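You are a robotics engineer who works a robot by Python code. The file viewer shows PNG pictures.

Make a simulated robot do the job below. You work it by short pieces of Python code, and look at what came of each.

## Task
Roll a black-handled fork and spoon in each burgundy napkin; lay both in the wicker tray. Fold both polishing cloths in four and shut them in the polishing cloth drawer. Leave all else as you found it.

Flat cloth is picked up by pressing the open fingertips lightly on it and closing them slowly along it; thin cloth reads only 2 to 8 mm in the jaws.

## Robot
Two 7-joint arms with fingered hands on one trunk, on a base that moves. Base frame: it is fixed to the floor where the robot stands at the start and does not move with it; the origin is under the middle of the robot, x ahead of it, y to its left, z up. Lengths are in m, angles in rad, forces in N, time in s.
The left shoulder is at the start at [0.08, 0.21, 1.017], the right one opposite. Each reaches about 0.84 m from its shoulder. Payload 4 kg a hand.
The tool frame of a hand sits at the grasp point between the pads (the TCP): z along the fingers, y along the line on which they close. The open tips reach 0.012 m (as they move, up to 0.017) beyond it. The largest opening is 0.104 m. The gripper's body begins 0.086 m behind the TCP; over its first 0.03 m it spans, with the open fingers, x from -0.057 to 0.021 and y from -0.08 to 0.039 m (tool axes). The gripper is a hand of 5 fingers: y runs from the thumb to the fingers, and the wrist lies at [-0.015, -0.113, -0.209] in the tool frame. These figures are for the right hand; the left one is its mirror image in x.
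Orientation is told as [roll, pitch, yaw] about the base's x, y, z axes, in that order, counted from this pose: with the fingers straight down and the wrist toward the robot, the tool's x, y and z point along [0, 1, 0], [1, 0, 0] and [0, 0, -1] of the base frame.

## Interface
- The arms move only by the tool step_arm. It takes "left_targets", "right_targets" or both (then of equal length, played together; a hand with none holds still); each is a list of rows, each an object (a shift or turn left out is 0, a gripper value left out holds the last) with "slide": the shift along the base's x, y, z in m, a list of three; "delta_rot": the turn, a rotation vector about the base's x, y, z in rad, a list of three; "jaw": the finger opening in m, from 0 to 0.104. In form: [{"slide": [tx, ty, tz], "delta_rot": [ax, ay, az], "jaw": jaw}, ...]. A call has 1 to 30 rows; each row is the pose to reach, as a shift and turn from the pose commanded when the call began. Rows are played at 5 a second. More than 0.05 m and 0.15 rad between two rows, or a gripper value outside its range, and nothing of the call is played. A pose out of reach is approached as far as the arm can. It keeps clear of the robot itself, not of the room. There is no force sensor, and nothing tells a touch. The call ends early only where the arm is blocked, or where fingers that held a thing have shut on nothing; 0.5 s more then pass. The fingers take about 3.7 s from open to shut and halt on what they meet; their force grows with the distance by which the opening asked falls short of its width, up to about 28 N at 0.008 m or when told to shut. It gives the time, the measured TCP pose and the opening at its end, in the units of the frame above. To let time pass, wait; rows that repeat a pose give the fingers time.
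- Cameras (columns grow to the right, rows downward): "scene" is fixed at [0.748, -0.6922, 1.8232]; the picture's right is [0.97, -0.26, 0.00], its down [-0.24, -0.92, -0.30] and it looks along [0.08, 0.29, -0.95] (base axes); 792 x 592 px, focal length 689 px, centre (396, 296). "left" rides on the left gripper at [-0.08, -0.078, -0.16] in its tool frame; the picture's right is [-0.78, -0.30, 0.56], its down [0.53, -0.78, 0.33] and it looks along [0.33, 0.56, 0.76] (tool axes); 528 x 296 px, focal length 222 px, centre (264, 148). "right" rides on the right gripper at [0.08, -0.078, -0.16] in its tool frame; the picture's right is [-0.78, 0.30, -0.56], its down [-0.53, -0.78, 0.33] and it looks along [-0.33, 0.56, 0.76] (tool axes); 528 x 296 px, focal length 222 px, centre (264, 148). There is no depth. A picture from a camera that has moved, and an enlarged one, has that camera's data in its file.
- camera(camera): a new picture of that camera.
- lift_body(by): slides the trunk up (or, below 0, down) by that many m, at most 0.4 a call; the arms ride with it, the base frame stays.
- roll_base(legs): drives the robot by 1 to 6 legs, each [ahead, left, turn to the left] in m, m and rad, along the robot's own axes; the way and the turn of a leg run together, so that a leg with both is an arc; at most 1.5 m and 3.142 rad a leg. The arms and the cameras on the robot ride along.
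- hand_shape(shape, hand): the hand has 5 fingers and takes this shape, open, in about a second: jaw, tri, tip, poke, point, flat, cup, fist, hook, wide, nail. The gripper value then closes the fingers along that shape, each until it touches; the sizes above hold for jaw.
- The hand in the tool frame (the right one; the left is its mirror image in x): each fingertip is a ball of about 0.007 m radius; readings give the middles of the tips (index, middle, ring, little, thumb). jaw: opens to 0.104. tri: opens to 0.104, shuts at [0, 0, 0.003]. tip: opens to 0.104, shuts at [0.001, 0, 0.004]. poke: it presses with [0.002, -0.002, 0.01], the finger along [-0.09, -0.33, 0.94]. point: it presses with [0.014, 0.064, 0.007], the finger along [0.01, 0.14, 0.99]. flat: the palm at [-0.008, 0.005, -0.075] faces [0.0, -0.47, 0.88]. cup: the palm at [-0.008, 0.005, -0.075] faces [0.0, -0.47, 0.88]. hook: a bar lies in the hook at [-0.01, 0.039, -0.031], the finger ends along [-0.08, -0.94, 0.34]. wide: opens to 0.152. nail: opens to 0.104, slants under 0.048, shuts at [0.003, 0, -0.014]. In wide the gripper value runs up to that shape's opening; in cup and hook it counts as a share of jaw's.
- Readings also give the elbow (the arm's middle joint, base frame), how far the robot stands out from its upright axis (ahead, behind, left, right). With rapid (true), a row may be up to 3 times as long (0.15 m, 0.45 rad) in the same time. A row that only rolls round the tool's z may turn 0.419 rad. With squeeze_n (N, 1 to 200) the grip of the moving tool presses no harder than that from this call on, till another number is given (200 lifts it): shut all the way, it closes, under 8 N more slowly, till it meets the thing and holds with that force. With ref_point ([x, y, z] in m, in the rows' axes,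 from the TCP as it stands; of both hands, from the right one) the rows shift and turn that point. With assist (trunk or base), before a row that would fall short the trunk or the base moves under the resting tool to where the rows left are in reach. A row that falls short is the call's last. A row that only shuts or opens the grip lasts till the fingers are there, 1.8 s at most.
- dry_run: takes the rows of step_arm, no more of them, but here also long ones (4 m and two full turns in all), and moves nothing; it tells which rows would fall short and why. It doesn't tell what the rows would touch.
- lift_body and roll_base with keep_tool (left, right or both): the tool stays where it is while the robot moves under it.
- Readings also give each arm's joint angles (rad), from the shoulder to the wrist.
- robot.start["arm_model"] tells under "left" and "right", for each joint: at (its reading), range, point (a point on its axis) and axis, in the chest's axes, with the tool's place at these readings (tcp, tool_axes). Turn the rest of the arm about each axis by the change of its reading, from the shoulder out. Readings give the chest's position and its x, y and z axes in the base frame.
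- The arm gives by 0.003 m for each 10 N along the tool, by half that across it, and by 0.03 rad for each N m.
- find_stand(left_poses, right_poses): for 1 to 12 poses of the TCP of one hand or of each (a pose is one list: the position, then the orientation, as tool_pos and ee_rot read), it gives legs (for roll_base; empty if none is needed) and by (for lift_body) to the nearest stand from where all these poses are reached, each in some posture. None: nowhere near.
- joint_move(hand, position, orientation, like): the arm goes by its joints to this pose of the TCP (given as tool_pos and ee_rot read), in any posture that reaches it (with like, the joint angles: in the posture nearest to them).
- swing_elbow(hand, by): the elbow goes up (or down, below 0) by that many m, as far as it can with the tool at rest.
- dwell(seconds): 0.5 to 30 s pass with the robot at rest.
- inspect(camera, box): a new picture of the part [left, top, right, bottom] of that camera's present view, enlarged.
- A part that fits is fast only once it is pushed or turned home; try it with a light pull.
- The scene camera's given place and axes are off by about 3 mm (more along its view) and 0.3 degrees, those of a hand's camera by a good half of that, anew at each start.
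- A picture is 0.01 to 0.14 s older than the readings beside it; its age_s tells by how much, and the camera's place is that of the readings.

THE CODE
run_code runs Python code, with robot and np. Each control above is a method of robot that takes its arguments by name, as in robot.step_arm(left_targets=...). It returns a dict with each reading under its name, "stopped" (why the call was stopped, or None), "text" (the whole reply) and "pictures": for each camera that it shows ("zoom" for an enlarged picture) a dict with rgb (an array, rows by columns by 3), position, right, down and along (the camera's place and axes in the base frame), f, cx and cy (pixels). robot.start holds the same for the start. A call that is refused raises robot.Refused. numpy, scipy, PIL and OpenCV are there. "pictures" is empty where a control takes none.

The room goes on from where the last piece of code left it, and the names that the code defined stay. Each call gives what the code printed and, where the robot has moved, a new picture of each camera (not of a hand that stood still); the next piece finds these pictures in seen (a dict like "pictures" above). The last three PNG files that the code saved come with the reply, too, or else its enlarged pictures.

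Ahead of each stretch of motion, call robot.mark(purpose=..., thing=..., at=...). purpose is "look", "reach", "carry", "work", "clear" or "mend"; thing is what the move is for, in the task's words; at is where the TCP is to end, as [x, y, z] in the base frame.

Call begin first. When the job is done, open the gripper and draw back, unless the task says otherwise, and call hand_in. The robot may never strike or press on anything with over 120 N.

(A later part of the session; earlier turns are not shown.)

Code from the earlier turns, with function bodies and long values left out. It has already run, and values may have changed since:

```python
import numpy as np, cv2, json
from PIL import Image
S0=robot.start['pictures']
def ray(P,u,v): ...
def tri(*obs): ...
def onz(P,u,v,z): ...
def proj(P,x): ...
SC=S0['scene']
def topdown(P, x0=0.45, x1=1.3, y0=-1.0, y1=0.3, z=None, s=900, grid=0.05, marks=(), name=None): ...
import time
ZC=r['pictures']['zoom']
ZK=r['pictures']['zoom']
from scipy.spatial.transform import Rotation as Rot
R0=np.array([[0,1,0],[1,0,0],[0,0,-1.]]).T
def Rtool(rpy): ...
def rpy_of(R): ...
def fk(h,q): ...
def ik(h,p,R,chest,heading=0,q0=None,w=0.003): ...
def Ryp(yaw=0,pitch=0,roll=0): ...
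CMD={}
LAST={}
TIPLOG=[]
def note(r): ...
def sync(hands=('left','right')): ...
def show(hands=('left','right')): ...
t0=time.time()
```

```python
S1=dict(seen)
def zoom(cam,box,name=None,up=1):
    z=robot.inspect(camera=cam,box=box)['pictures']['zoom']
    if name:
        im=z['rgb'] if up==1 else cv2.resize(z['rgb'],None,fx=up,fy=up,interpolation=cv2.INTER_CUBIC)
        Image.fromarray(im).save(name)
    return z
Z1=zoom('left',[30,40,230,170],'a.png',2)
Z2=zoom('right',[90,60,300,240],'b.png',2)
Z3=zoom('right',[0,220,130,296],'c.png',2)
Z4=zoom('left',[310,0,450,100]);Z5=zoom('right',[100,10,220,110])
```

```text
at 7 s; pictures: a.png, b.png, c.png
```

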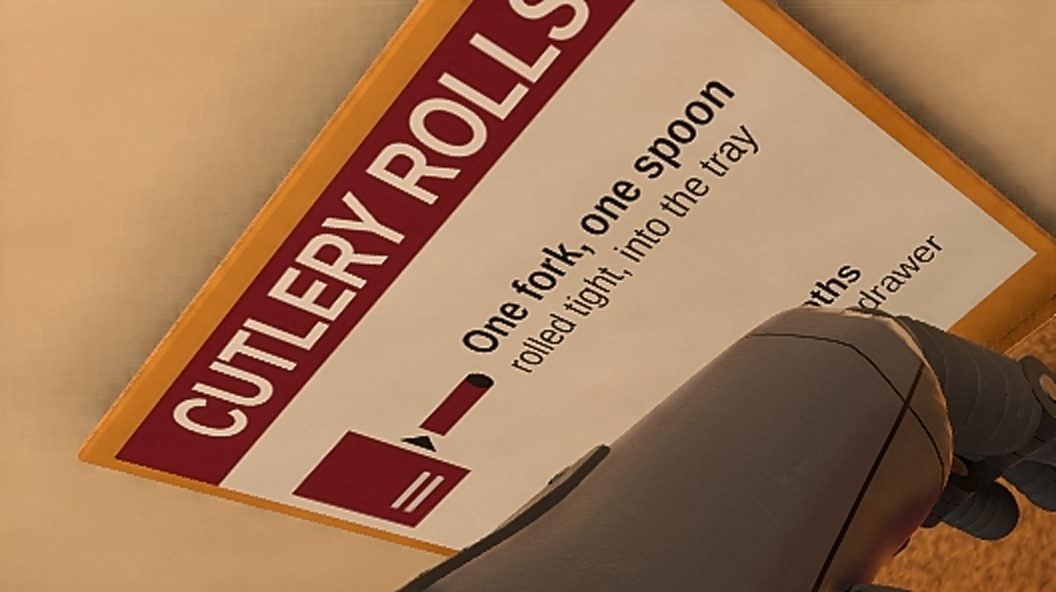

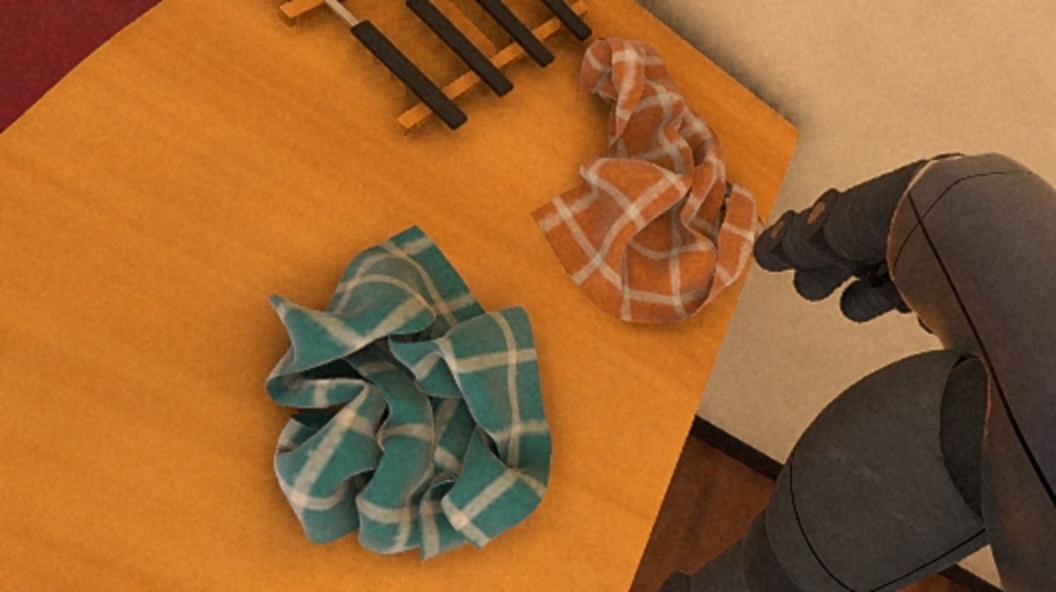

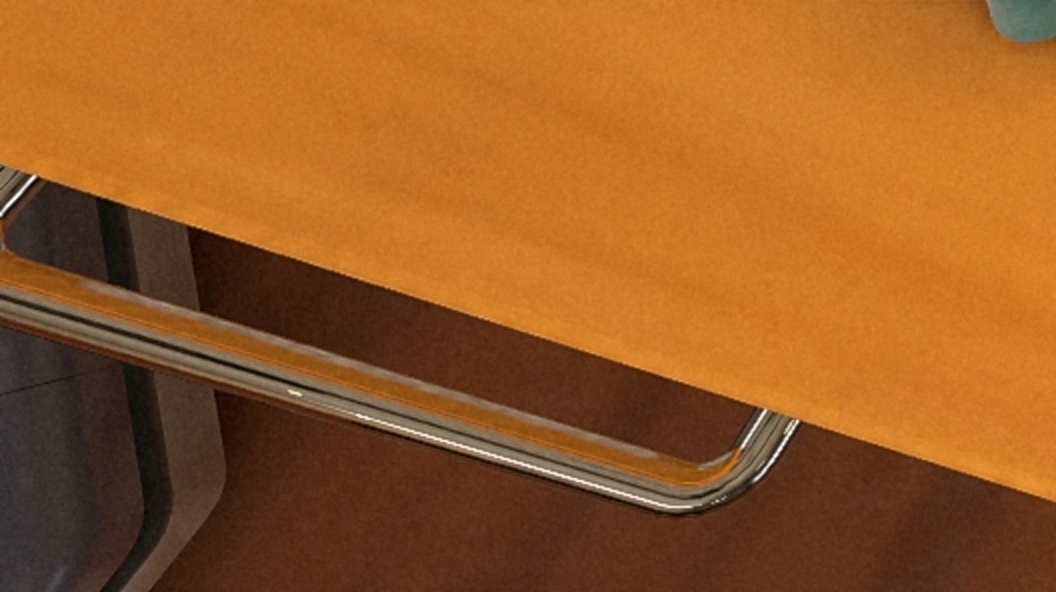

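```python
from scipy.spatial.transform import Slerp
def W(p=None,R=None,j=None,n=None,v=0.04,w=0.12): return dict(p=p,R=R,j=j,n=n,v=v,w=w)
def expand(h,wps,smooth=0):
    c=CMD[h];p,R,j=c['p'].copy(),c['R'].copy(),c['j'];out=[]
    for wp in wps:
        p1=p if wp['p'] is None else np.array(wp['p'],float);R1=R if wp['R'] is None else wp['R'];j1=j if wp['j'] is None else wp['j']
        rv=Rot.from_matrix(R1@R.T).as_rotvec()
        n=wp['n'] or max(1,int(np.ceil(np.linalg.norm(p1-p)/wp['v']-1e-6)),int(np.ceil(np.linalg.norm(rv)/wp['w']-1e-6)))
        for k in range(1,n+1):
            s=k/n;out.append([p+(p1-p)*s,Rot.from_rotvec(rv*s).as_matrix()@R,j+(j1-j)*s])
        p,R,j=p1,R1,j1
    for _ in range(smooth):
        P=np.array([c['p']]+[o[0] for o in out]);Q=P.copy();Q[1:-1]=(P[:-2]+2*P[1:-1]+P[2:])/4
        for o,q in zip(out,Q[1:]):o[0]=q
    return out
def rows_of(h,seq):
    c=CMD[h]
    return [dict(slide=[float(x) for x in (p-c['p'])],delta_rot=[float(x) for x in Rot.from_matrix(R@c['R'].T).as_rotvec()],jaw=float(np.clip(j,0,0.152))) for p,R,j in seq]
def play(L=None,Rr=None,dry=False,quiet=False,**kw):
    seqs={h:list(s) for h,s in(('left',L),('right',Rr)) if s}
    n=max(len(s) for s in seqs.values())
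    for s in seqs.values(): s+= [s[-1]]*(n-len(s))
    for a in range(0,n,30):
        args={h+'_targets':rows_of(h,s[a:a+30]) for h,s in seqs.items()}
        if dry:
            print(robot.dry_run(**args)['text']);continue
        r=note(robot.step_arm(**args,**kw))
        for h,s in seqs.items():
            p,R,j=s[a:a+30][-1];CMD[h]=dict(p=np.array(p),R=R,j=j)
        if r['stopped']:
            print('STOPPED',r['text']);sync(tuple(seqs));return r
    if dry: return
    if not quiet: show(tuple(seqs))
    return r
def go(left=None,right=None,smooth=0,**kw):
    return play(expand('left',left,smooth) if left else None,expand('right',right,smooth) if right else None,**kw)
UH=np.array([0.198,0.980,0]);YAWC=-0.199
FRONT=dict(s1=np.array([0.9616,-0.5587,0.8655]),f1=np.array([1.0101,-0.5688,0.8655]),s2=np.array([1.0585,-0.5785,0.8655]),f2=np.array([1.1068,-0.5885,0.8655]))
g=FRONT['s1']-0.018*UH
hov=np.array([g[0],g[1],0.915])
Lw=[W((0.66,-0.13,1.06),Ryp(0.03),0.06,n=12)]
Rw=[W((0.93,-0.60,0.99),Ryp(YAWC),0.05,n=9),W(hov,None,0.032,n=4)]
go(Lw,Rw,dry=True)
robot.mark(purpose='reach',thing='black-handled spoon',at=[float(g[0]),float(g[1]),0.869])
r=go(Lw,Rw,smooth=1)
print(LAST['right_fingertips'],LAST['left_fingertips'],r['pictures'].keys())
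z=zoom('right',[180,60,400,240],'a.png',2)
```

```text
every row is in reach
left fingertips at the last pose, as now bent (base frame): [[0.716, -0.133, 1.058], [0.717, -0.115, 1.057], [0.717, -0.098, 1.061], [0.714, -0.084, 1.08], [0.599, -0.13, 1.059]]
right fingertips at the last pose, as now bent (base frame): [[1.014, -0.58, 0.914], [1.012, -0.597, 0.913], [1.008, -0.614, 0.917], [1.003, -0.628, 0.936], [0.898, -0.563, 0.914]]
t 10.5 stopped None
left [ 0.6589 -0.1275  1.0605] [0.002 0.002 0.03 ] gap 0.0596 err mm [-1.1  2.5  0.5] elbow [0.487, -0.377, 1.133]
right [ 0.9562 -0.5745  0.9167] [ 0.    -0.003 -0.201] gap 0.0308 err mm [-1.8  1.8  1.7] elbow [0.581, -0.717, 1.094]
[[0.0056, 0.0231, 0.0046], [-0.0109, 0.0227, 0.0033], [-0.0279, 0.0239, 0.0004], [-0.0429, 0.0263, -0.0131], [0.0003, -0.0244, 0.0036]] [[-0.0064, 0.0373, 0.0043], [0.0108, 0.0378, 0.0034], [0.0267, 0.038, -0.0007], [0.0421, 0.0402, -0.014], [-0.0005, -0.0373, 0.0032]] dict_keys([])
at 11 s; pictures: scene, right, left, a.png
```

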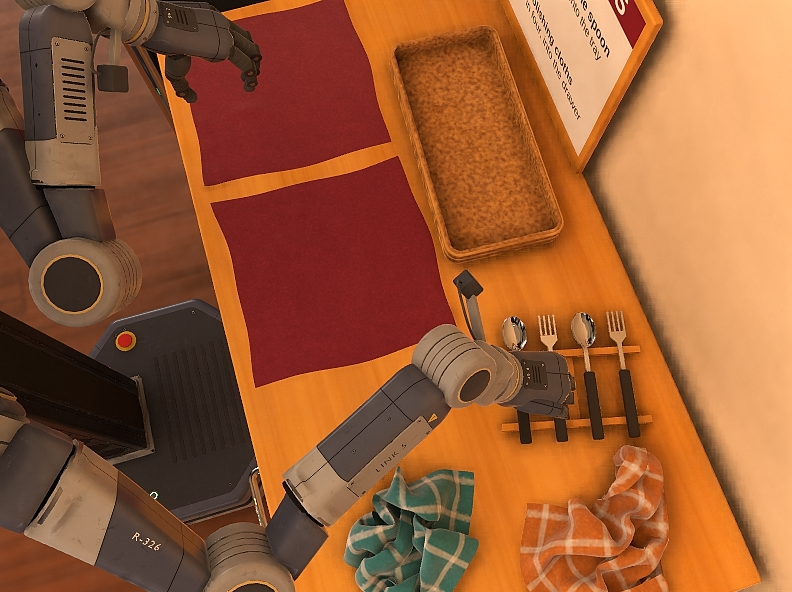

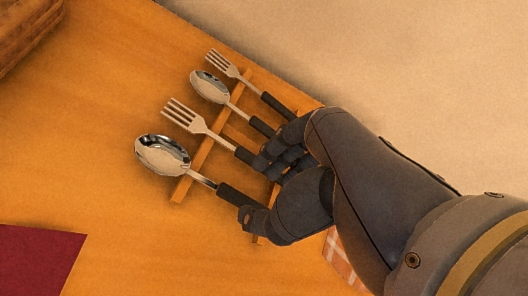

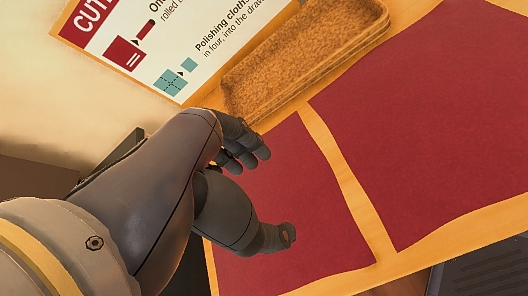

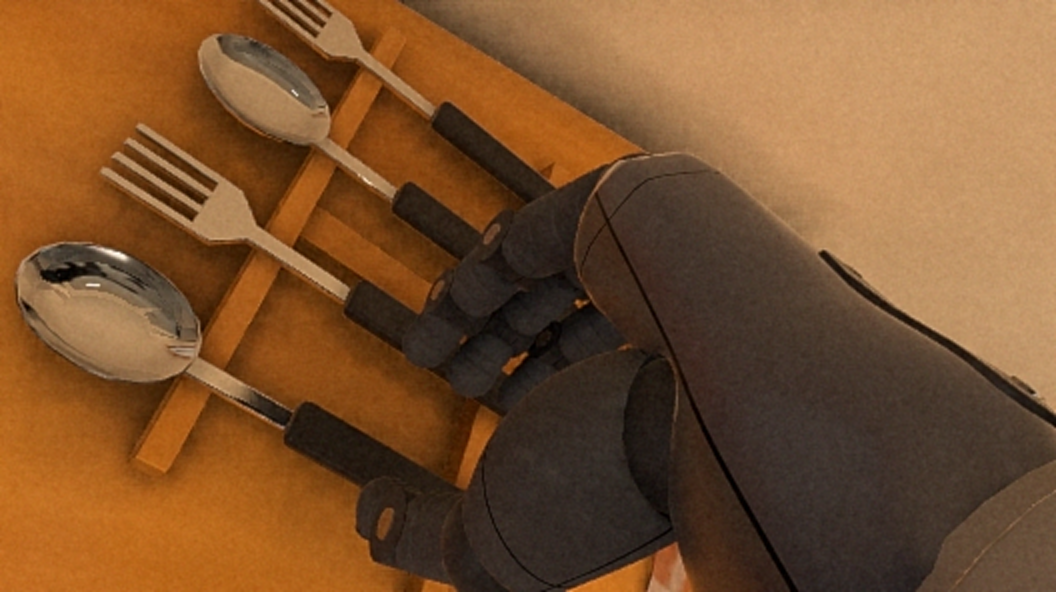

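```python
ZH=z
print('s1',tri((ZH,296/2,416/2),(ZK,179,282),(ZC,352/2,222/2)), onz(ZH,296/2,416/2,0.8695))
print('f1',tri((ZH,355/2,291/2),(ZK,295,275),(ZC,396/2,169/2)))
print('s2',tri((ZH,403/2,192/2),(ZK,410,268),(ZC,434/2,121/2)))
print('f2',tri((ZH,440/2,109/2),(ZK,525,262),(ZC,470/2,76/2)))
print('fork tip',tri((ZH,101/2,169/2),(ZK,245,85)),'bowl tip',tri((ZH,17/2,276/2),(ZK,159,86)))
def corner_pix(P,guess,win=8):
    # subpixel corner of red napkin by its mask
    return guess
print('napkin corner',tri((seen['right'],86.5,234),(SC,458.5,331.5),(S1['right'],83,60.5),(S1['left'],357,124)))
print('napkin corner',tri((seen['left'],398,253),(SC,211,203)),tri((seen['left'],377,262),(SC,205.5,186)),tri((seen['left'],308,101),(SC,398.5,156)),tri((seen['left'],297,110),(SC,391,141.5)))
print(LAST['left_joint angles'],LAST['right_joint angles'])
ch=LAST['chest position']
for q0 in ([0.8,0.6,-0.5,1.8,0.8,-1.3,0],[0.3,0.3,-0.2,1.8,0.2,-1.3,0]):
    q,e,pts=ik('left',(0.66,-0.13,1.06),Ryp(0.03),ch,0.03,q0=q0);print(q.round(2),e,pts[3].round(3))
```

```text
s1 (array([ 0.9633, -0.5582,  0.8671]), [0.002, 0.0016, 0.0008]) [ 0.96409365 -0.55619814  0.8695    ]
f1 (array([ 1.0118, -0.5682,  0.8679]), [0.0021, 0.0014, 0.001])
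s2 (array([ 1.0598, -0.5781,  0.8683]), [0.0018, 0.0011, 0.0009])
f2 (array([ 1.1081, -0.5878,  0.8687]), [0.0021, 0.0012, 0.001])
fork tip (array([ 1.0184, -0.4807,  0.8648]), [0.002, 0.002]) bowl tip (array([ 0.9829, -0.4709,  0.8543]), [0.0001, 0.0001])
napkin corner (array([ 0.9015, -0.4699,  0.8483]), [0.0024, 0.0017, 0.001, 0.0016])
napkin corner (array([ 0.5859, -0.1726,  0.8402]), [0.0006, 0.0006]) (array([ 0.5835, -0.1423,  0.842 ]), [0.0001, 0.0001]) (array([ 0.8904, -0.1692,  0.8454]), [0.0011, 0.0011]) (array([ 0.8856, -0.141 ,  0.8467]), [0.0018, 0.0018])
[-1.154, 1.159, 1.321, 2.482, -0.873, -1.768, -1.045] [0.719, 1.014, -1.286, 1.271, 0.525, -1.145, 0.757]
[ 1.04  0.87 -1.16  2.47  0.69 -1.98  0.81] 0.00015533767999872025 [0.479 0.084 1.057]
[ 1.04  0.87 -1.16  2.47  0.69 -1.98  0.81] 0.0002291520192325701 [0.479 0.083 1.057]
at 11 s; pictures: none, as the robot has not moved
```

```python
sync(('right',))
FRONT=dict(s1=np.array([0.9635,-0.557,0.864]),f1=np.array([1.012,-0.567,0.864]),s2=np.array([1.060,-0.577,0.864]),f2=np.array([1.1085,-0.587,0.864]))
g=FRONT['s1']-0.018*UH+[0,0,0.004]
go(right=[W(g+[0,0,0.02],Ryp(YAWC),n=1),W(g,n=2)])
go(right=[W(j=0.0,n=1),W(n=1)],squeeze_n=12)
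print(LAST['right_fingertips'])
robot.mark(purpose='carry',thing='black-handled spoon',at=[0.67,-0.345,0.862])
go(right=[W(g+[0,0,0.012],n=1),W(g+[-0.005,0,0.05],n=1)])
z=zoom('right',[140,60,360,240],'a.png',2)
```

```text
t 11.6 stopped None
right [ 0.9595 -0.5742  0.8684] [-0.002 -0.003 -0.201] gap 0.0308 err mm [-0.4  0.4  0.4] elbow [0.578, -0.707, 1.079]
t 13.7 stopped None
right [ 0.9601 -0.5743  0.8682] [ 0.     0.    -0.201] gap 0.0079 err mm [0.2 0.3 0.2] elbow [0.578, -0.707, 1.08]
[[0.0056, 0.0133, 0.0037], [-0.0112, 0.011, 0.0038], [-0.0281, 0.0078, -0.0001], [-0.043, 0.0082, -0.0125], [0.0019, -0.0138, 0.0031]]
t 14.6 stopped None
right [ 0.9554 -0.5745  0.918 ] [ 0.     0.    -0.199] gap 0.0079 err mm [0.5 0.1 0. ] elbow [0.581, -0.717, 1.092]
at 15 s; pictures: scene, right, a.png
```

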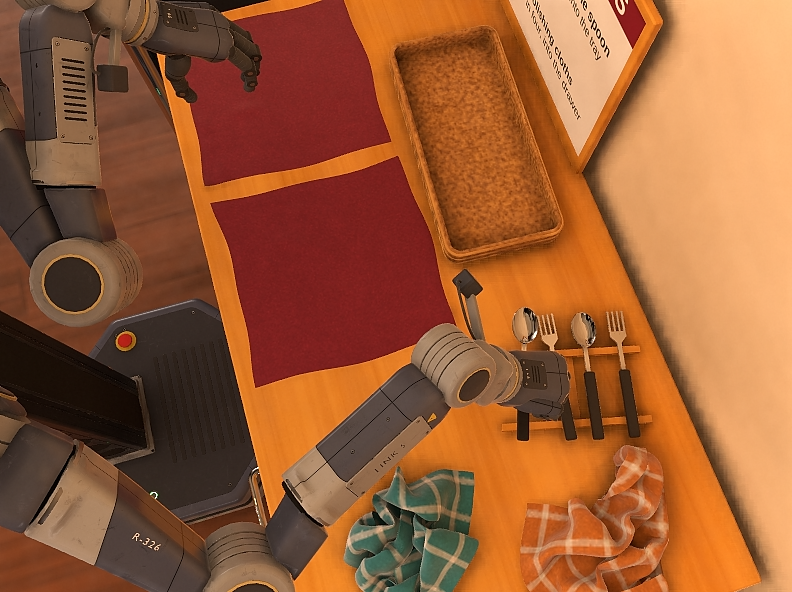

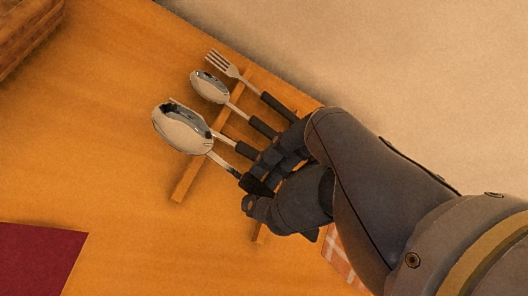

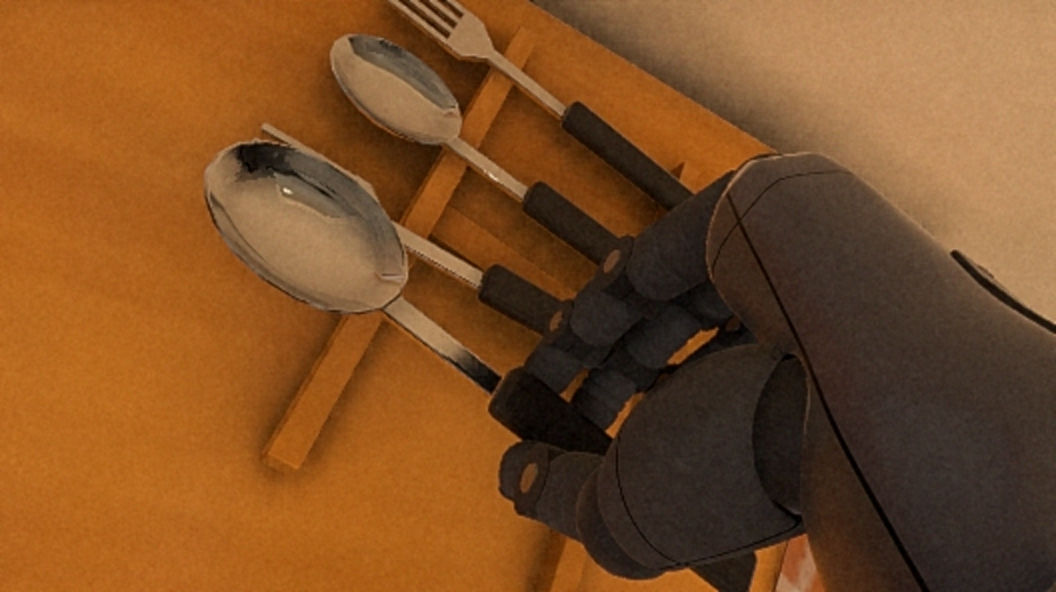

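```python
ZH=z
zs=zoom('scene',[470,290,700,470],'a.png')
print(LAST['right_fingertips'])
```

```text
[[0.0056, 0.0133, 0.0037], [-0.0112, 0.011, 0.0038], [-0.0271, 0.0087, -0.0005], [-0.043, 0.0082, -0.0125], [0.0007, -0.0138, 0.0025]]
at 15 s; pictures: a.png
```

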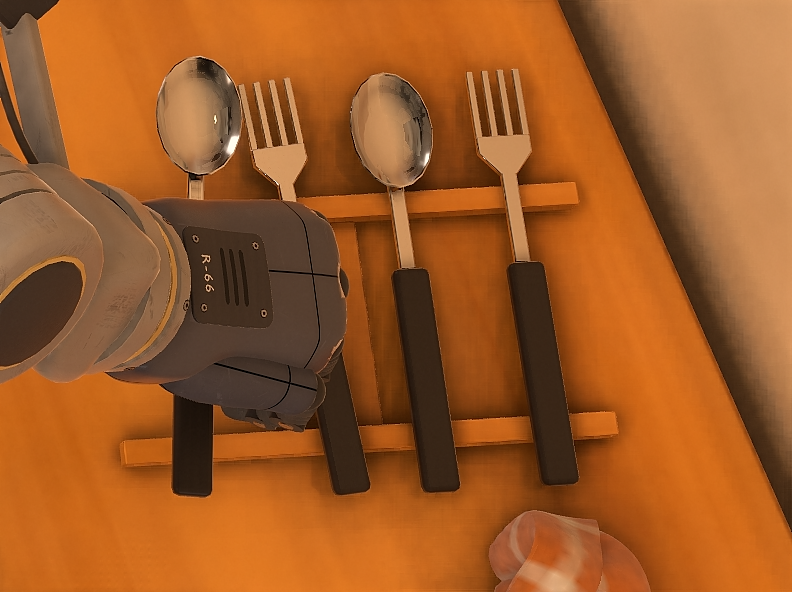

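```python
print(tri((zs,199,56),(ZH,215/2,160/2)), tri((zs,196,175),(ZH,396/2,301/2)))
print(onz(zs,199,56,0.918),onz(zs,196,175,0.918),onz(zs,192,495,0.918),onz(ZH,508/2,390/2,0.9185))
a=onz(zs,199,56,0.918);b=onz(zs,192,495,0.918);print('yaw',-np.arctan2(*(a-b)[:2]), np.linalg.norm(a-b))
a=onz(zs,263,81,0.868);b=onz(zs,352,492,0.868);print('fork',a,b,'yaw',-np.arctan2(*(a-b)[:2]))
a=onz(ZK,268,83,0.868);b=onz(ZK,322,498,0.868);print('fork before',a,b,'yaw',-np.arctan2(*(a-b)[:2]))
a=onz(ZK,159,86,0.868);b=onz(ZK,203,505,0.868);print('spoon before',a,b,'yaw',-np.arctan2(*(a-b)[:2]))
print('fork front',onz(ZH,489/2,276/2,0.868))
# table height by plane matching between two right-camera views
def ncc_height(Pa,Pb,x0,x1,y0,y1,zs_):
    out=[]
    for zz in zs_:
        A=cv2.cvtColor(topdown(Pa,x0,x1,y0,y1,zz,s=1500,grid=0),cv2.COLOR_RGB2GRAY).astype(float)
        B=cv2.cvtColor(topdown(Pb,x0,x1,y0,y1,zz,s=1500,grid=0),cv2.COLOR_RGB2GRAY).astype(float)
        A=cv2.GaussianBlur(A,(0,0),2)-cv2.GaussianBlur(A,(0,0),10);B=cv2.GaussianBlur(B,(0,0),2)-cv2.GaussianBlur(B,(0,0),10)
        out.append((A*B).sum()/np.sqrt((A*A).sum()*(B*B).sum()))
    return np.round(out,3)
zz=np.arange(0.842,0.856,0.001)
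print(zz.round(3))
print(ncc_height(seen['right'],S1['right'],0.87,0.93,-0.50,-0.44,zz))
print(ncc_height(seen['right'],S0['right'],0.87,0.93,-0.50,-0.45,zz))
print(ncc_height(S1['right'],S0['right'],0.87,0.93,-0.50,-0.45,zz))
print(ncc_height(S1['left'],S1['right'],0.87,0.93,-0.50,-0.44,zz))
print(ncc_height(S1['left'],S0['right'],0.57,0.64,-0.50,-0.44,zz))
print(ncc_height(seen['left'],S0['left'],0.565,0.63,-0.20,-0.11,zz))
print(ncc_height(seen['left'],S1['left'],0.565,0.63,-0.20,-0.11,zz))
```

```text
(array([ 0.9882, -0.4763,  0.9185]), [0.0012, 0.0012]) (array([ 0.972 , -0.5246,  0.9175]), [0.0013, 0.0013])
[ 0.98762102 -0.47723005  0.918     ] [ 0.97069538 -0.52536112  0.918     ] [ 0.92932704 -0.64779759  0.918     ] [ 0.96084999 -0.55822437  0.9185    ]
yaw -0.32931959086450757 0.18025391061166282
fork [ 1.02442383 -0.48338171  0.868     ] [ 1.00384493 -0.66109134  0.868     ] yaw -0.11528716439951361
fork before [ 1.02625138 -0.48480502  0.868     ] [ 0.99102651 -0.66023916  0.868     ] yaw -0.19815204764472444
spoon before [ 0.97969269 -0.47393715  0.868     ] [ 0.94248841 -0.65038306  0.868     ] yaw -0.2078097203326136
fork front [ 1.01915844 -0.56703631  0.868     ]
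[0.842 0.843 0.844 0.845 0.846 0.847 0.848 0.849 0.85  0.851 0.852 0.853
 0.854 0.855 0.856]
[0.499 0.605 0.705 0.796 0.871 0.926 0.955 0.955 0.927 0.873 0.795 0.701
 0.595 0.485 0.374]
[0.004 0.04  0.077 0.128 0.221 0.385 0.597 0.776 0.827 0.741 0.587 0.448
 0.359 0.298 0.241]
[-0.173 -0.173 -0.142 -0.06   0.088  0.305  0.553  0.767  0.863  0.81
  0.629  0.383  0.143 -0.032 -0.125]
[0.451 0.531 0.608 0.679 0.735 0.774 0.792 0.786 0.76  0.714 0.657 0.595
 0.53  0.471 0.419]
[0.061 0.093 0.134 0.178 0.22  0.254 0.274 0.271 0.239 0.193 0.164 0.168
 0.195 0.225 0.242]
[0.406 0.472 0.548 0.637 0.74  0.846 0.924 0.94  0.878 0.765 0.631 0.51
 0.419 0.356 0.308]
code15:16: RuntimeWarning: invalid value encountered in scalar divide
  out.append((A*B).sum()/np.sqrt((A*A).sum()*(B*B).sum()))
[nan nan nan nan nan nan nan nan nan nan nan nan nan nan nan]
at 15 s; pictures: none, as the robot has not moved
```

```python
ch=LAST['chest position']
pL=(0.73,-0.07,1.03)
q,e,pts=ik('left',pL,Ryp(0.03),ch,0.03,q0=[0.8,0.7,-0.8,2.0,0.6,-1.5,0.6]);print(q.round(2),e,pts[3].round(3))
q0=np.array(LAST['left_joint angles'])
for s in np.linspace(0,1,6):
    a,b,pp=fk('left',q0+(q-q0)*s);print((a+ch).round(2),(pp[3]+ch).round(2))
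robot.mark(purpose='reach',thing='burgundy napkin',at=list(pL))
try:
    note(robot.joint_move(hand='left',position=list(pL),orientation=[0,0,0.03],like=[float(x) for x in q]));sync(('left',));show();print(LAST['left_joint angles'])
except robot.Refused as e: print('refused',e)
```

```text
[ 1.08  0.64 -0.99  2.2   0.54 -1.8   0.32] 3.107380168486602e-05 [0.449 0.038 1.008]
[ 0.66 -0.14  1.06] [ 0.49 -0.38  1.13]
[ 0.75 -0.07  1.19] [ 0.58 -0.3   1.1 ]
[ 0.78 -0.05  1.27] [ 0.62 -0.19  1.07]
[ 0.8  -0.07  1.26] [ 0.6  -0.08  1.04]
[ 0.8  -0.07  1.16] [ 0.54 -0.    1.02]
[ 0.74 -0.08  1.03] [0.46 0.03 1.01]
t 20.2 stopped None
left [ 0.7305 -0.0698  1.03  ] [-0.002  0.002  0.028] gap 0.0596 err mm [0. 0. 0.] elbow [0.443, 0.051, 1.018]
right [ 0.9553 -0.5735  0.9183] [-0.002  0.    -0.201] gap 0.0092 err mm [0.4 1.1 0.3] elbow [0.581, -0.717, 1.093]
[1.131, 0.682, -1.044, 2.199, 0.583, -1.772, 0.363]
at 20 s; pictures: scene, left
```

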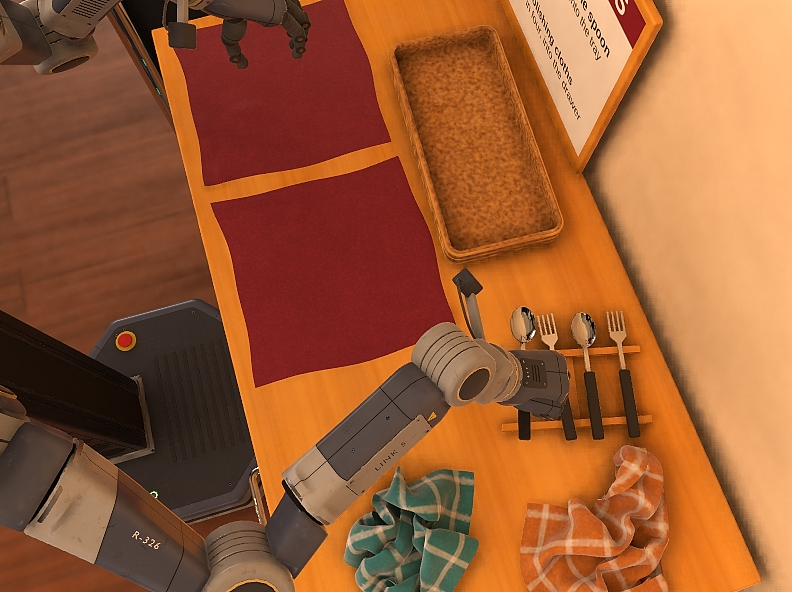

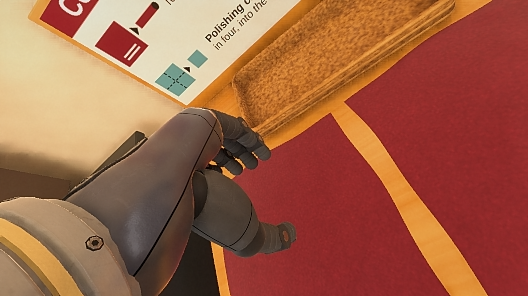

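```python
robot.mark(purpose='carry',thing='black-handled spoon',at=[0.675,-0.336,0.863])
go(right=[W((0.80,-0.44,0.93),Ryp(-0.03),n=6),W((0.69,-0.345,0.905),Ryp(0.11),n=4),W((0.675,-0.336,0.88),None,n=2)],smooth=1)
print(LAST['right_fingertips'])
zs=zoom('scene',[200,170,400,400],'a.png')
ZH=zoom('right',[140,60,360,240],'b.png',2)
```

```text
t 23.6 stopped None
right [ 0.6754 -0.3364  0.8801] [-0.002  0.002  0.107] gap 0.0088 err mm [ 0.4 -0.4  0.1] elbow [0.538, -0.654, 1.016]
[[0.0058, 0.0114, 0.0042], [-0.0105, 0.0114, 0.0038], [-0.0271, 0.0087, -0.0005], [-0.043, 0.0082, -0.0125], [0.0007, -0.0138, 0.0025]]
at 24 s; pictures: scene, right, a.png, b.png
```

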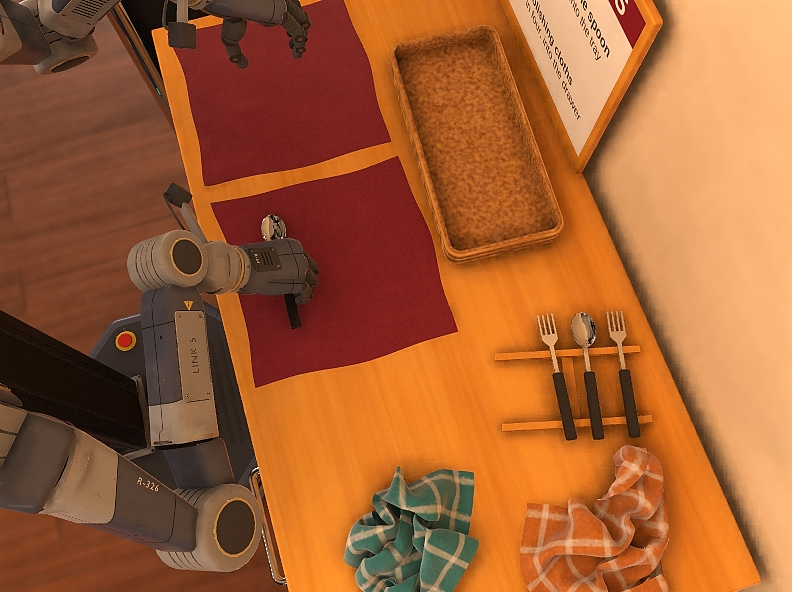

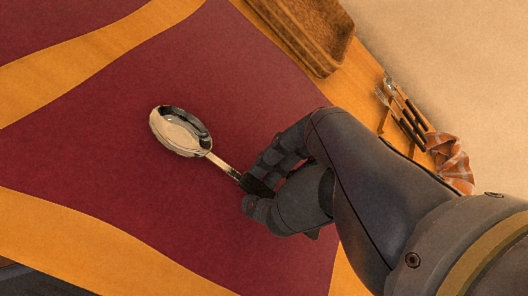

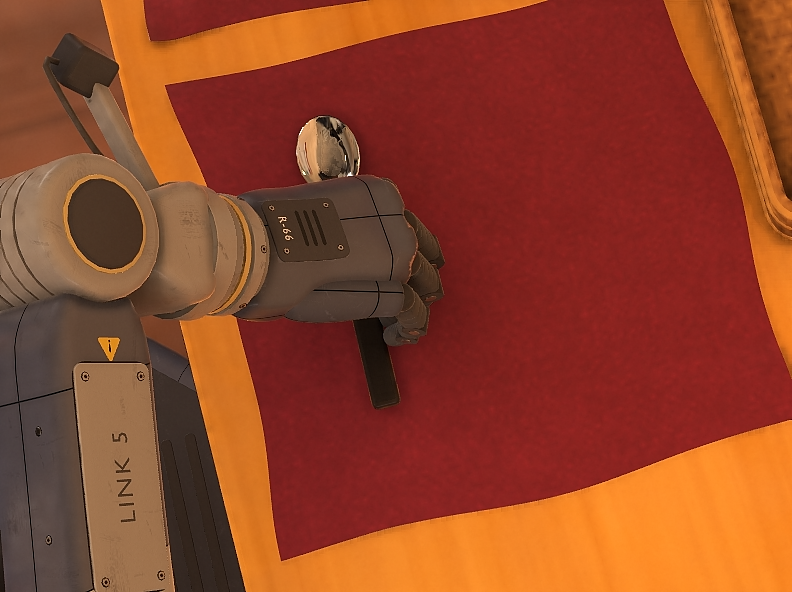

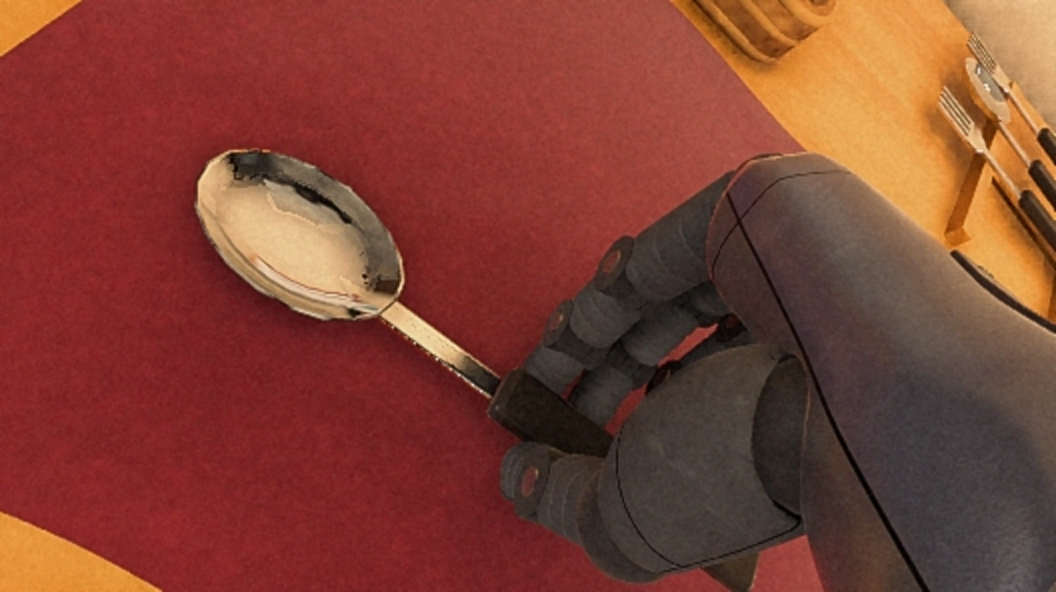

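```python
a=onz(zs,322,116,0.88);b=onz(zs,386,406,0.88);yaw=-np.arctan2(*(a-b)[:2]);print(a,b,yaw,(a+b)/2)
ynew=0.11+(0.025-yaw)
go(right=[W((0.675,-0.336,0.8625),Ryp(ynew),n=2)])
robot.mark(purpose='clear',thing='black-handled spoon',at=[0.675,-0.336,0.90])
go(right=[W(j=0.028,n=1),W(n=1)])
UF=np.array([np.sin(0.115),np.cos(0.115),0])
gF=np.array([1.0178,-0.5665,0.868])-0.016*UF
robot.mark(purpose='reach',thing='black-handled fork',at=[float(x) for x in gF])
go(right=[W((0.675,-0.336,0.90),n=2),W((0.80,-0.43,0.95),Ryp(0,-0.03),n=4),W((0.99,-0.57,0.94),Ryp(-0.115,-0.08),n=6),W(gF+[-0.002,0,0.03],None,0.027,n=2)],smooth=1)
zs=zoom('scene',[200,170,400,400],'a.png')
ZH=zoom('right',[140,60,360,240],'b.png',2)
```

```text
[ 0.67631514 -0.23569672  0.88      ] [ 0.67518418 -0.41473259  0.88      ] -0.006316873705262128 [ 0.67574966 -0.32521465  0.88      ]
t 24.4 stopped None
right [ 0.6749 -0.3365  0.8632] [-0.004  0.003  0.14 ] gap 0.0088 err mm [-0.1 -0.5  0.7] elbow [0.535, -0.661, 1.017]
t 25.5 stopped None
right [ 0.6747 -0.3363  0.8632] [-0.004  0.005  0.14 ] gap 0.0286 err mm [-0.3 -0.3  0.7] elbow [0.535, -0.661, 1.017]
t 29.3 stopped None
right [ 1.0145 -0.5826  0.8976] [-0.005 -0.08  -0.115] gap 0.029 err mm [ 0.5 -0.2 -0.4] elbow [0.604, -0.698, 1.101]
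at 29 s; pictures: scene, right, a.png, b.png
```

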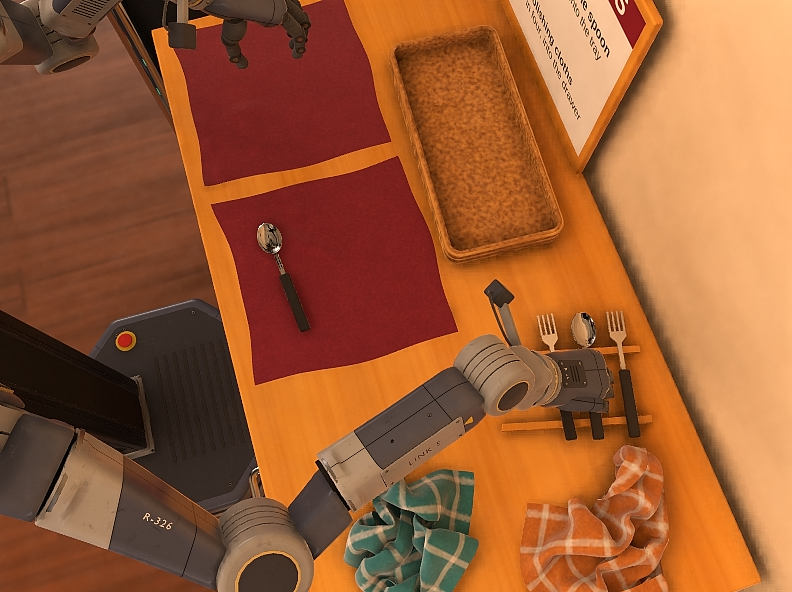

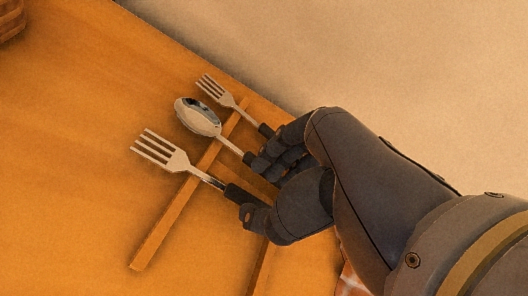

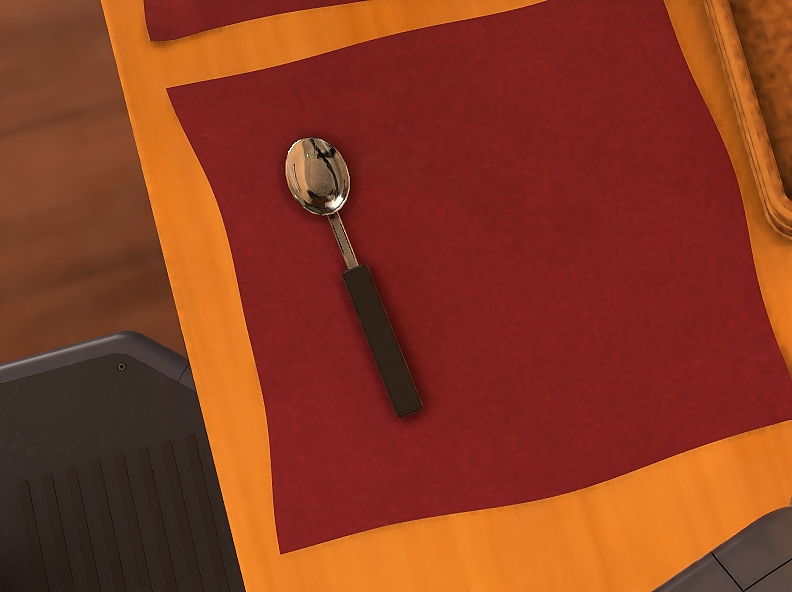

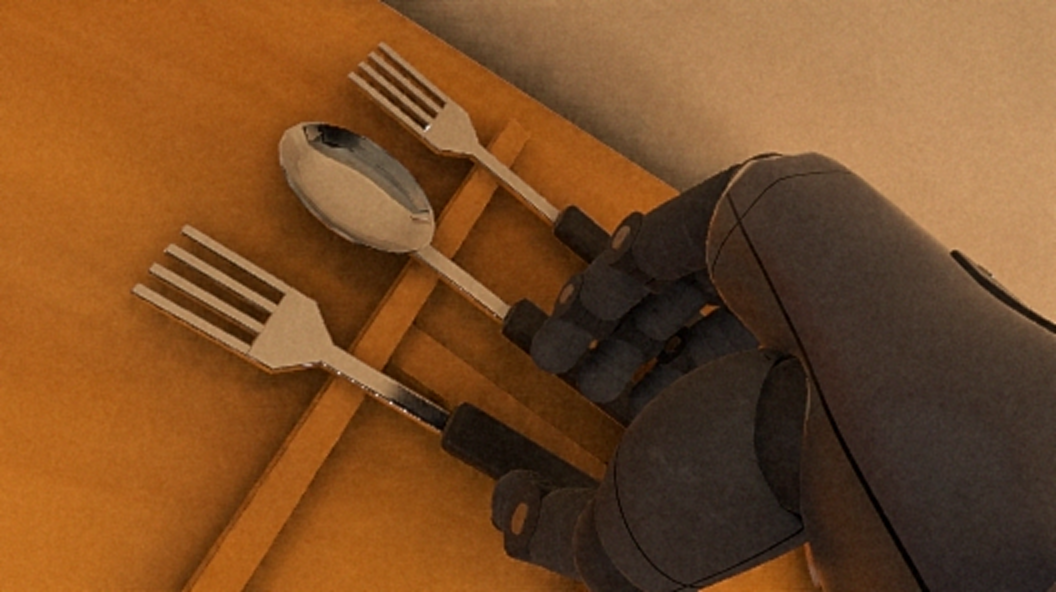

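```python
fF=onz(ZH,455/2,417/2,0.868);ft=onz(ZH,160/2,256/2,0.866);print(fF,ft,-np.arctan2(*(ft-fF)[:2]))
a=onz(zs,305,139,0.856);b=onz(zs,411,413,0.858);print('spoon on napkin',a,b,-np.arctan2(*(a-b)[:2]))
SPa,SPb=a,b
gF=fF-0.014*UF+[-0.002,0,0];gF[2]=0.868
go(right=[W(gF,None,0.026,n=3)])
print(LAST['right_fingertips'])
ZH=zoom('right',[180,100,340,240],'b.png',2)
zs=zoom('scene',[470,290,700,470],'a.png')
```

```text
[ 1.01984899 -0.56604903  0.868     ] [ 1.02873239 -0.47972822  0.866     ] -0.10255050700712802
spoon on napkin [ 0.66178217 -0.23602829  0.856     ] [ 0.6861922  -0.41581175  0.858     ] 0.1349493843639583
t 30.2 stopped None
right [ 1.0163 -0.5794  0.8693] [-0.007 -0.082 -0.115] gap 0.0261 err mm [0.1 0.6 1.3] elbow [0.604, -0.688, 1.091]
[[0.0068, 0.0205, 0.0044], [-0.0108, 0.0207, 0.0044], [-0.0261, 0.021, -0.0008], [-0.0423, 0.0231, -0.0121], [0.0005, -0.0199, 0.0031]]
at 30 s; pictures: scene, right, b.png, a.png
```

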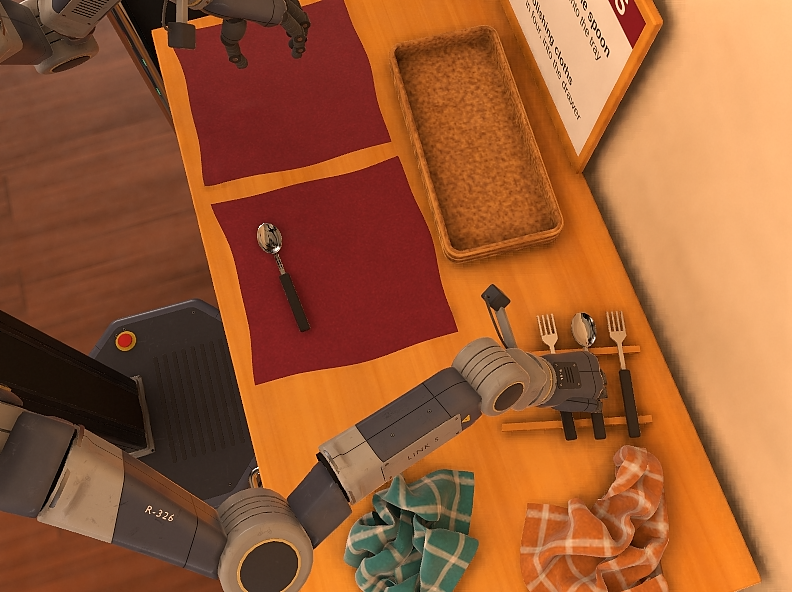

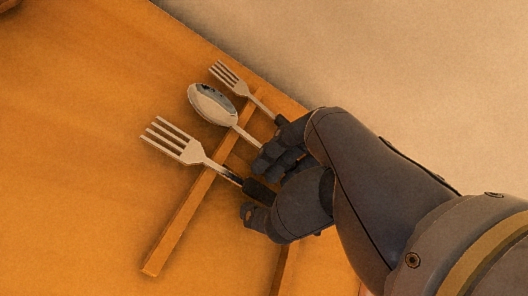

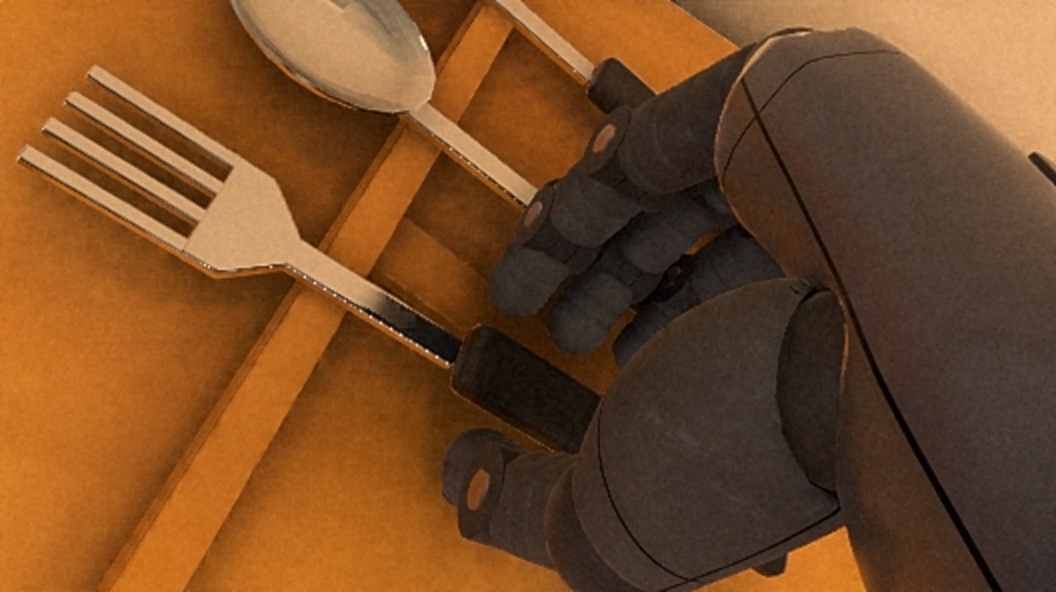

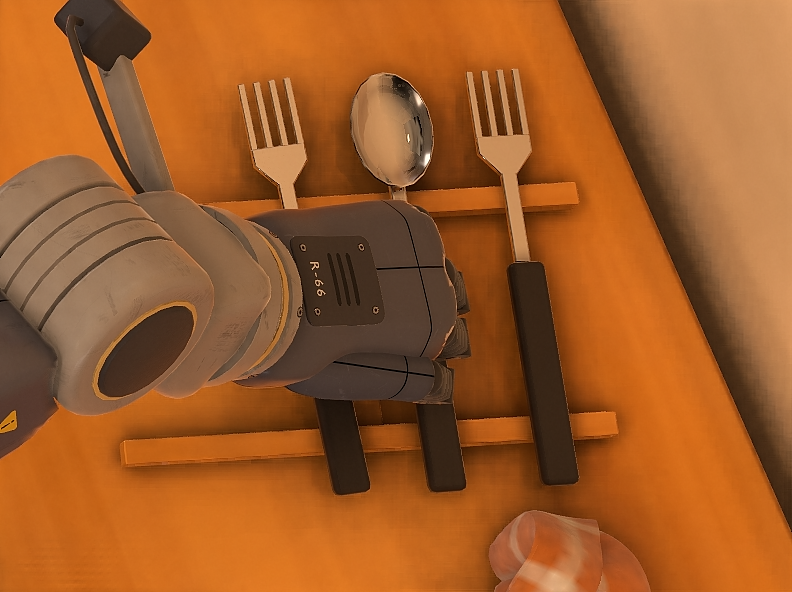

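```python
go(right=[W(j=0.0,n=1),W(n=1)],squeeze_n=7)
print(LAST['right_fingertips'])
robot.mark(purpose='carry',thing='black-handled fork',at=[0.675,-0.335,0.875])
go(right=[W(gF+[-0.002,0,0.015],n=1),W(gF+[-0.015,0.005,0.055],n=1),W((0.82,-0.45,0.935),Ryp(0.03,-0.08),n=6),W((0.69,-0.345,0.915),Ryp(0.16,-0.08),n=4),W((0.675,-0.335,0.895),None,n=2)],smooth=1)
print(LAST['right_fingertips'])
zs=zoom('scene',[200,170,400,400],'a.png')
ZH=zoom('right',[120,60,340,240],'b.png',2)
```

```text
t 32.0 stopped None
right [ 1.0159 -0.5794  0.8679] [-0.005 -0.08  -0.115] gap 0.0115 err mm [-0.3  0.6 -0.1] elbow [0.603, -0.688, 1.091]
[[0.0055, 0.0126, 0.0045], [-0.0109, 0.0126, 0.003], [-0.0278, 0.0092, 0.0002], [-0.0432, 0.0096, -0.0121], [0.0013, -0.0152, 0.0032]]
t 35.3 stopped None
right [ 0.6746 -0.3335  0.8957] [-0.002 -0.073  0.159] gap 0.0122 err mm [-0.4  1.5  0.7] elbow [0.519, -0.654, 1.005]
[[0.0063, 0.012, 0.0047], [-0.0109, 0.0126, 0.003], [-0.0268, 0.0099, 0.0018], [-0.0432, 0.0096, -0.0121], [0.0004, -0.0149, 0.0024]]
at 35 s; pictures: scene, right, a.png, b.png
```

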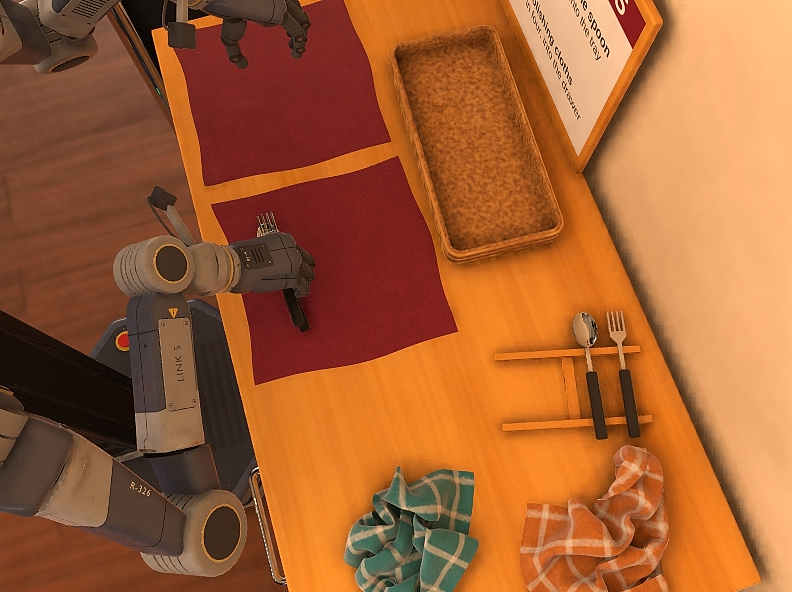

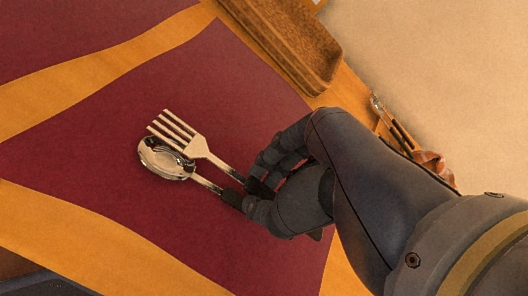

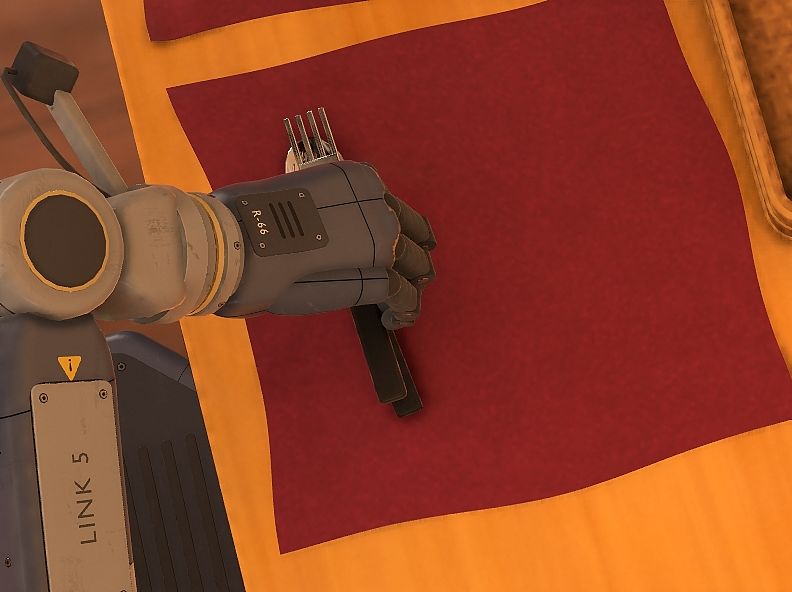

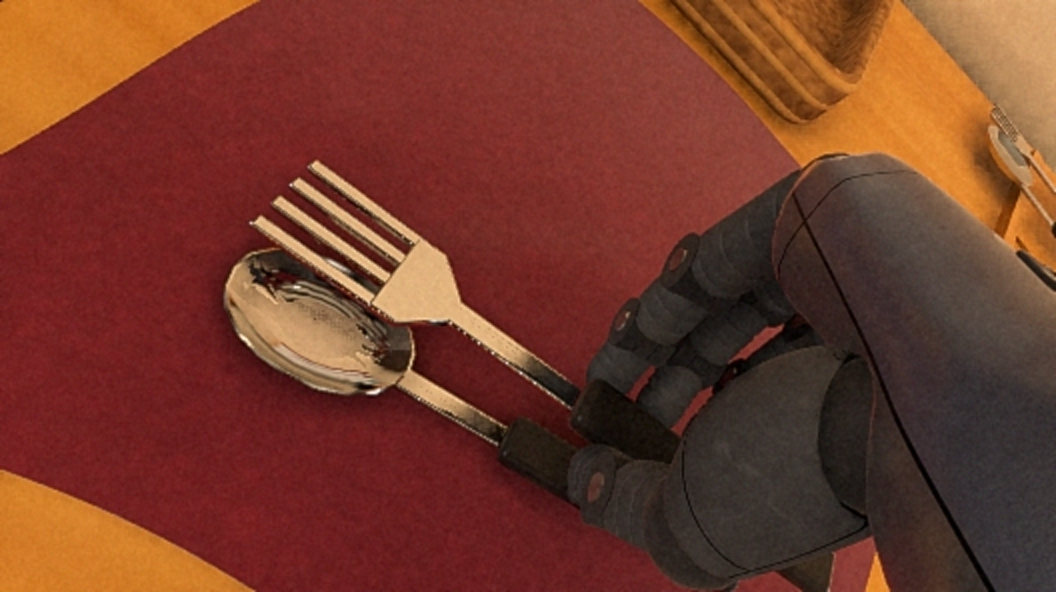

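```python
print('spoon front',tri((ZH,511/2,438/2),(zs,357,268)),'spoon tip',tri((ZH,229/2,274/2),(zs,305,139)))
print('spoon front via hand cam',onz(ZH,511/2,438/2,0.862), onz(ZH,229/2,274/2,0.862))
print('fork tip',tri((ZH,285/2,191/2),(zs,304,113)))
a=onz(zs,304,113,0.895);b=onz(zs,394,400,0.896);print('fork',a,b,-np.arctan2(*(a-b)[:2]))
print('fork via hand cam',onz(ZH,285/2,191/2,0.895),onz(ZH,585/2,398/2,0.896))
a=onz(zs,305,139,0.862);b=onz(zs,411,413,0.859);print('spoon',a,b,-np.arctan2(*(a-b)[:2]))
```

```text
spoon front (array([ 0.6748, -0.3211,  0.8524]), [0.0005, 0.0005]) spoon tip (array([ 0.6619, -0.2333,  0.8526]), [0.0011, 0.0011])
spoon front via hand cam [ 0.67036714 -0.31824046  0.862     ] [ 0.65842633 -0.23402458  0.862     ]
fork tip (array([ 0.6681, -0.2352,  0.8918]), [0.0016, 0.0016])
fork [ 0.66791562 -0.23851652  0.895     ] [ 0.68131476 -0.41726434  0.896     ] 0.07482118613426901
fork via hand cam [ 0.66719105 -0.23438758  0.895     ] [ 0.67468309 -0.32040057  0.896     ]
spoon [ 0.66231702 -0.23885814  0.862     ] [ 0.68625624 -0.4160981   0.859     ] 0.13425421340487342
at 35 s; pictures: none, as the robot has not moved
```

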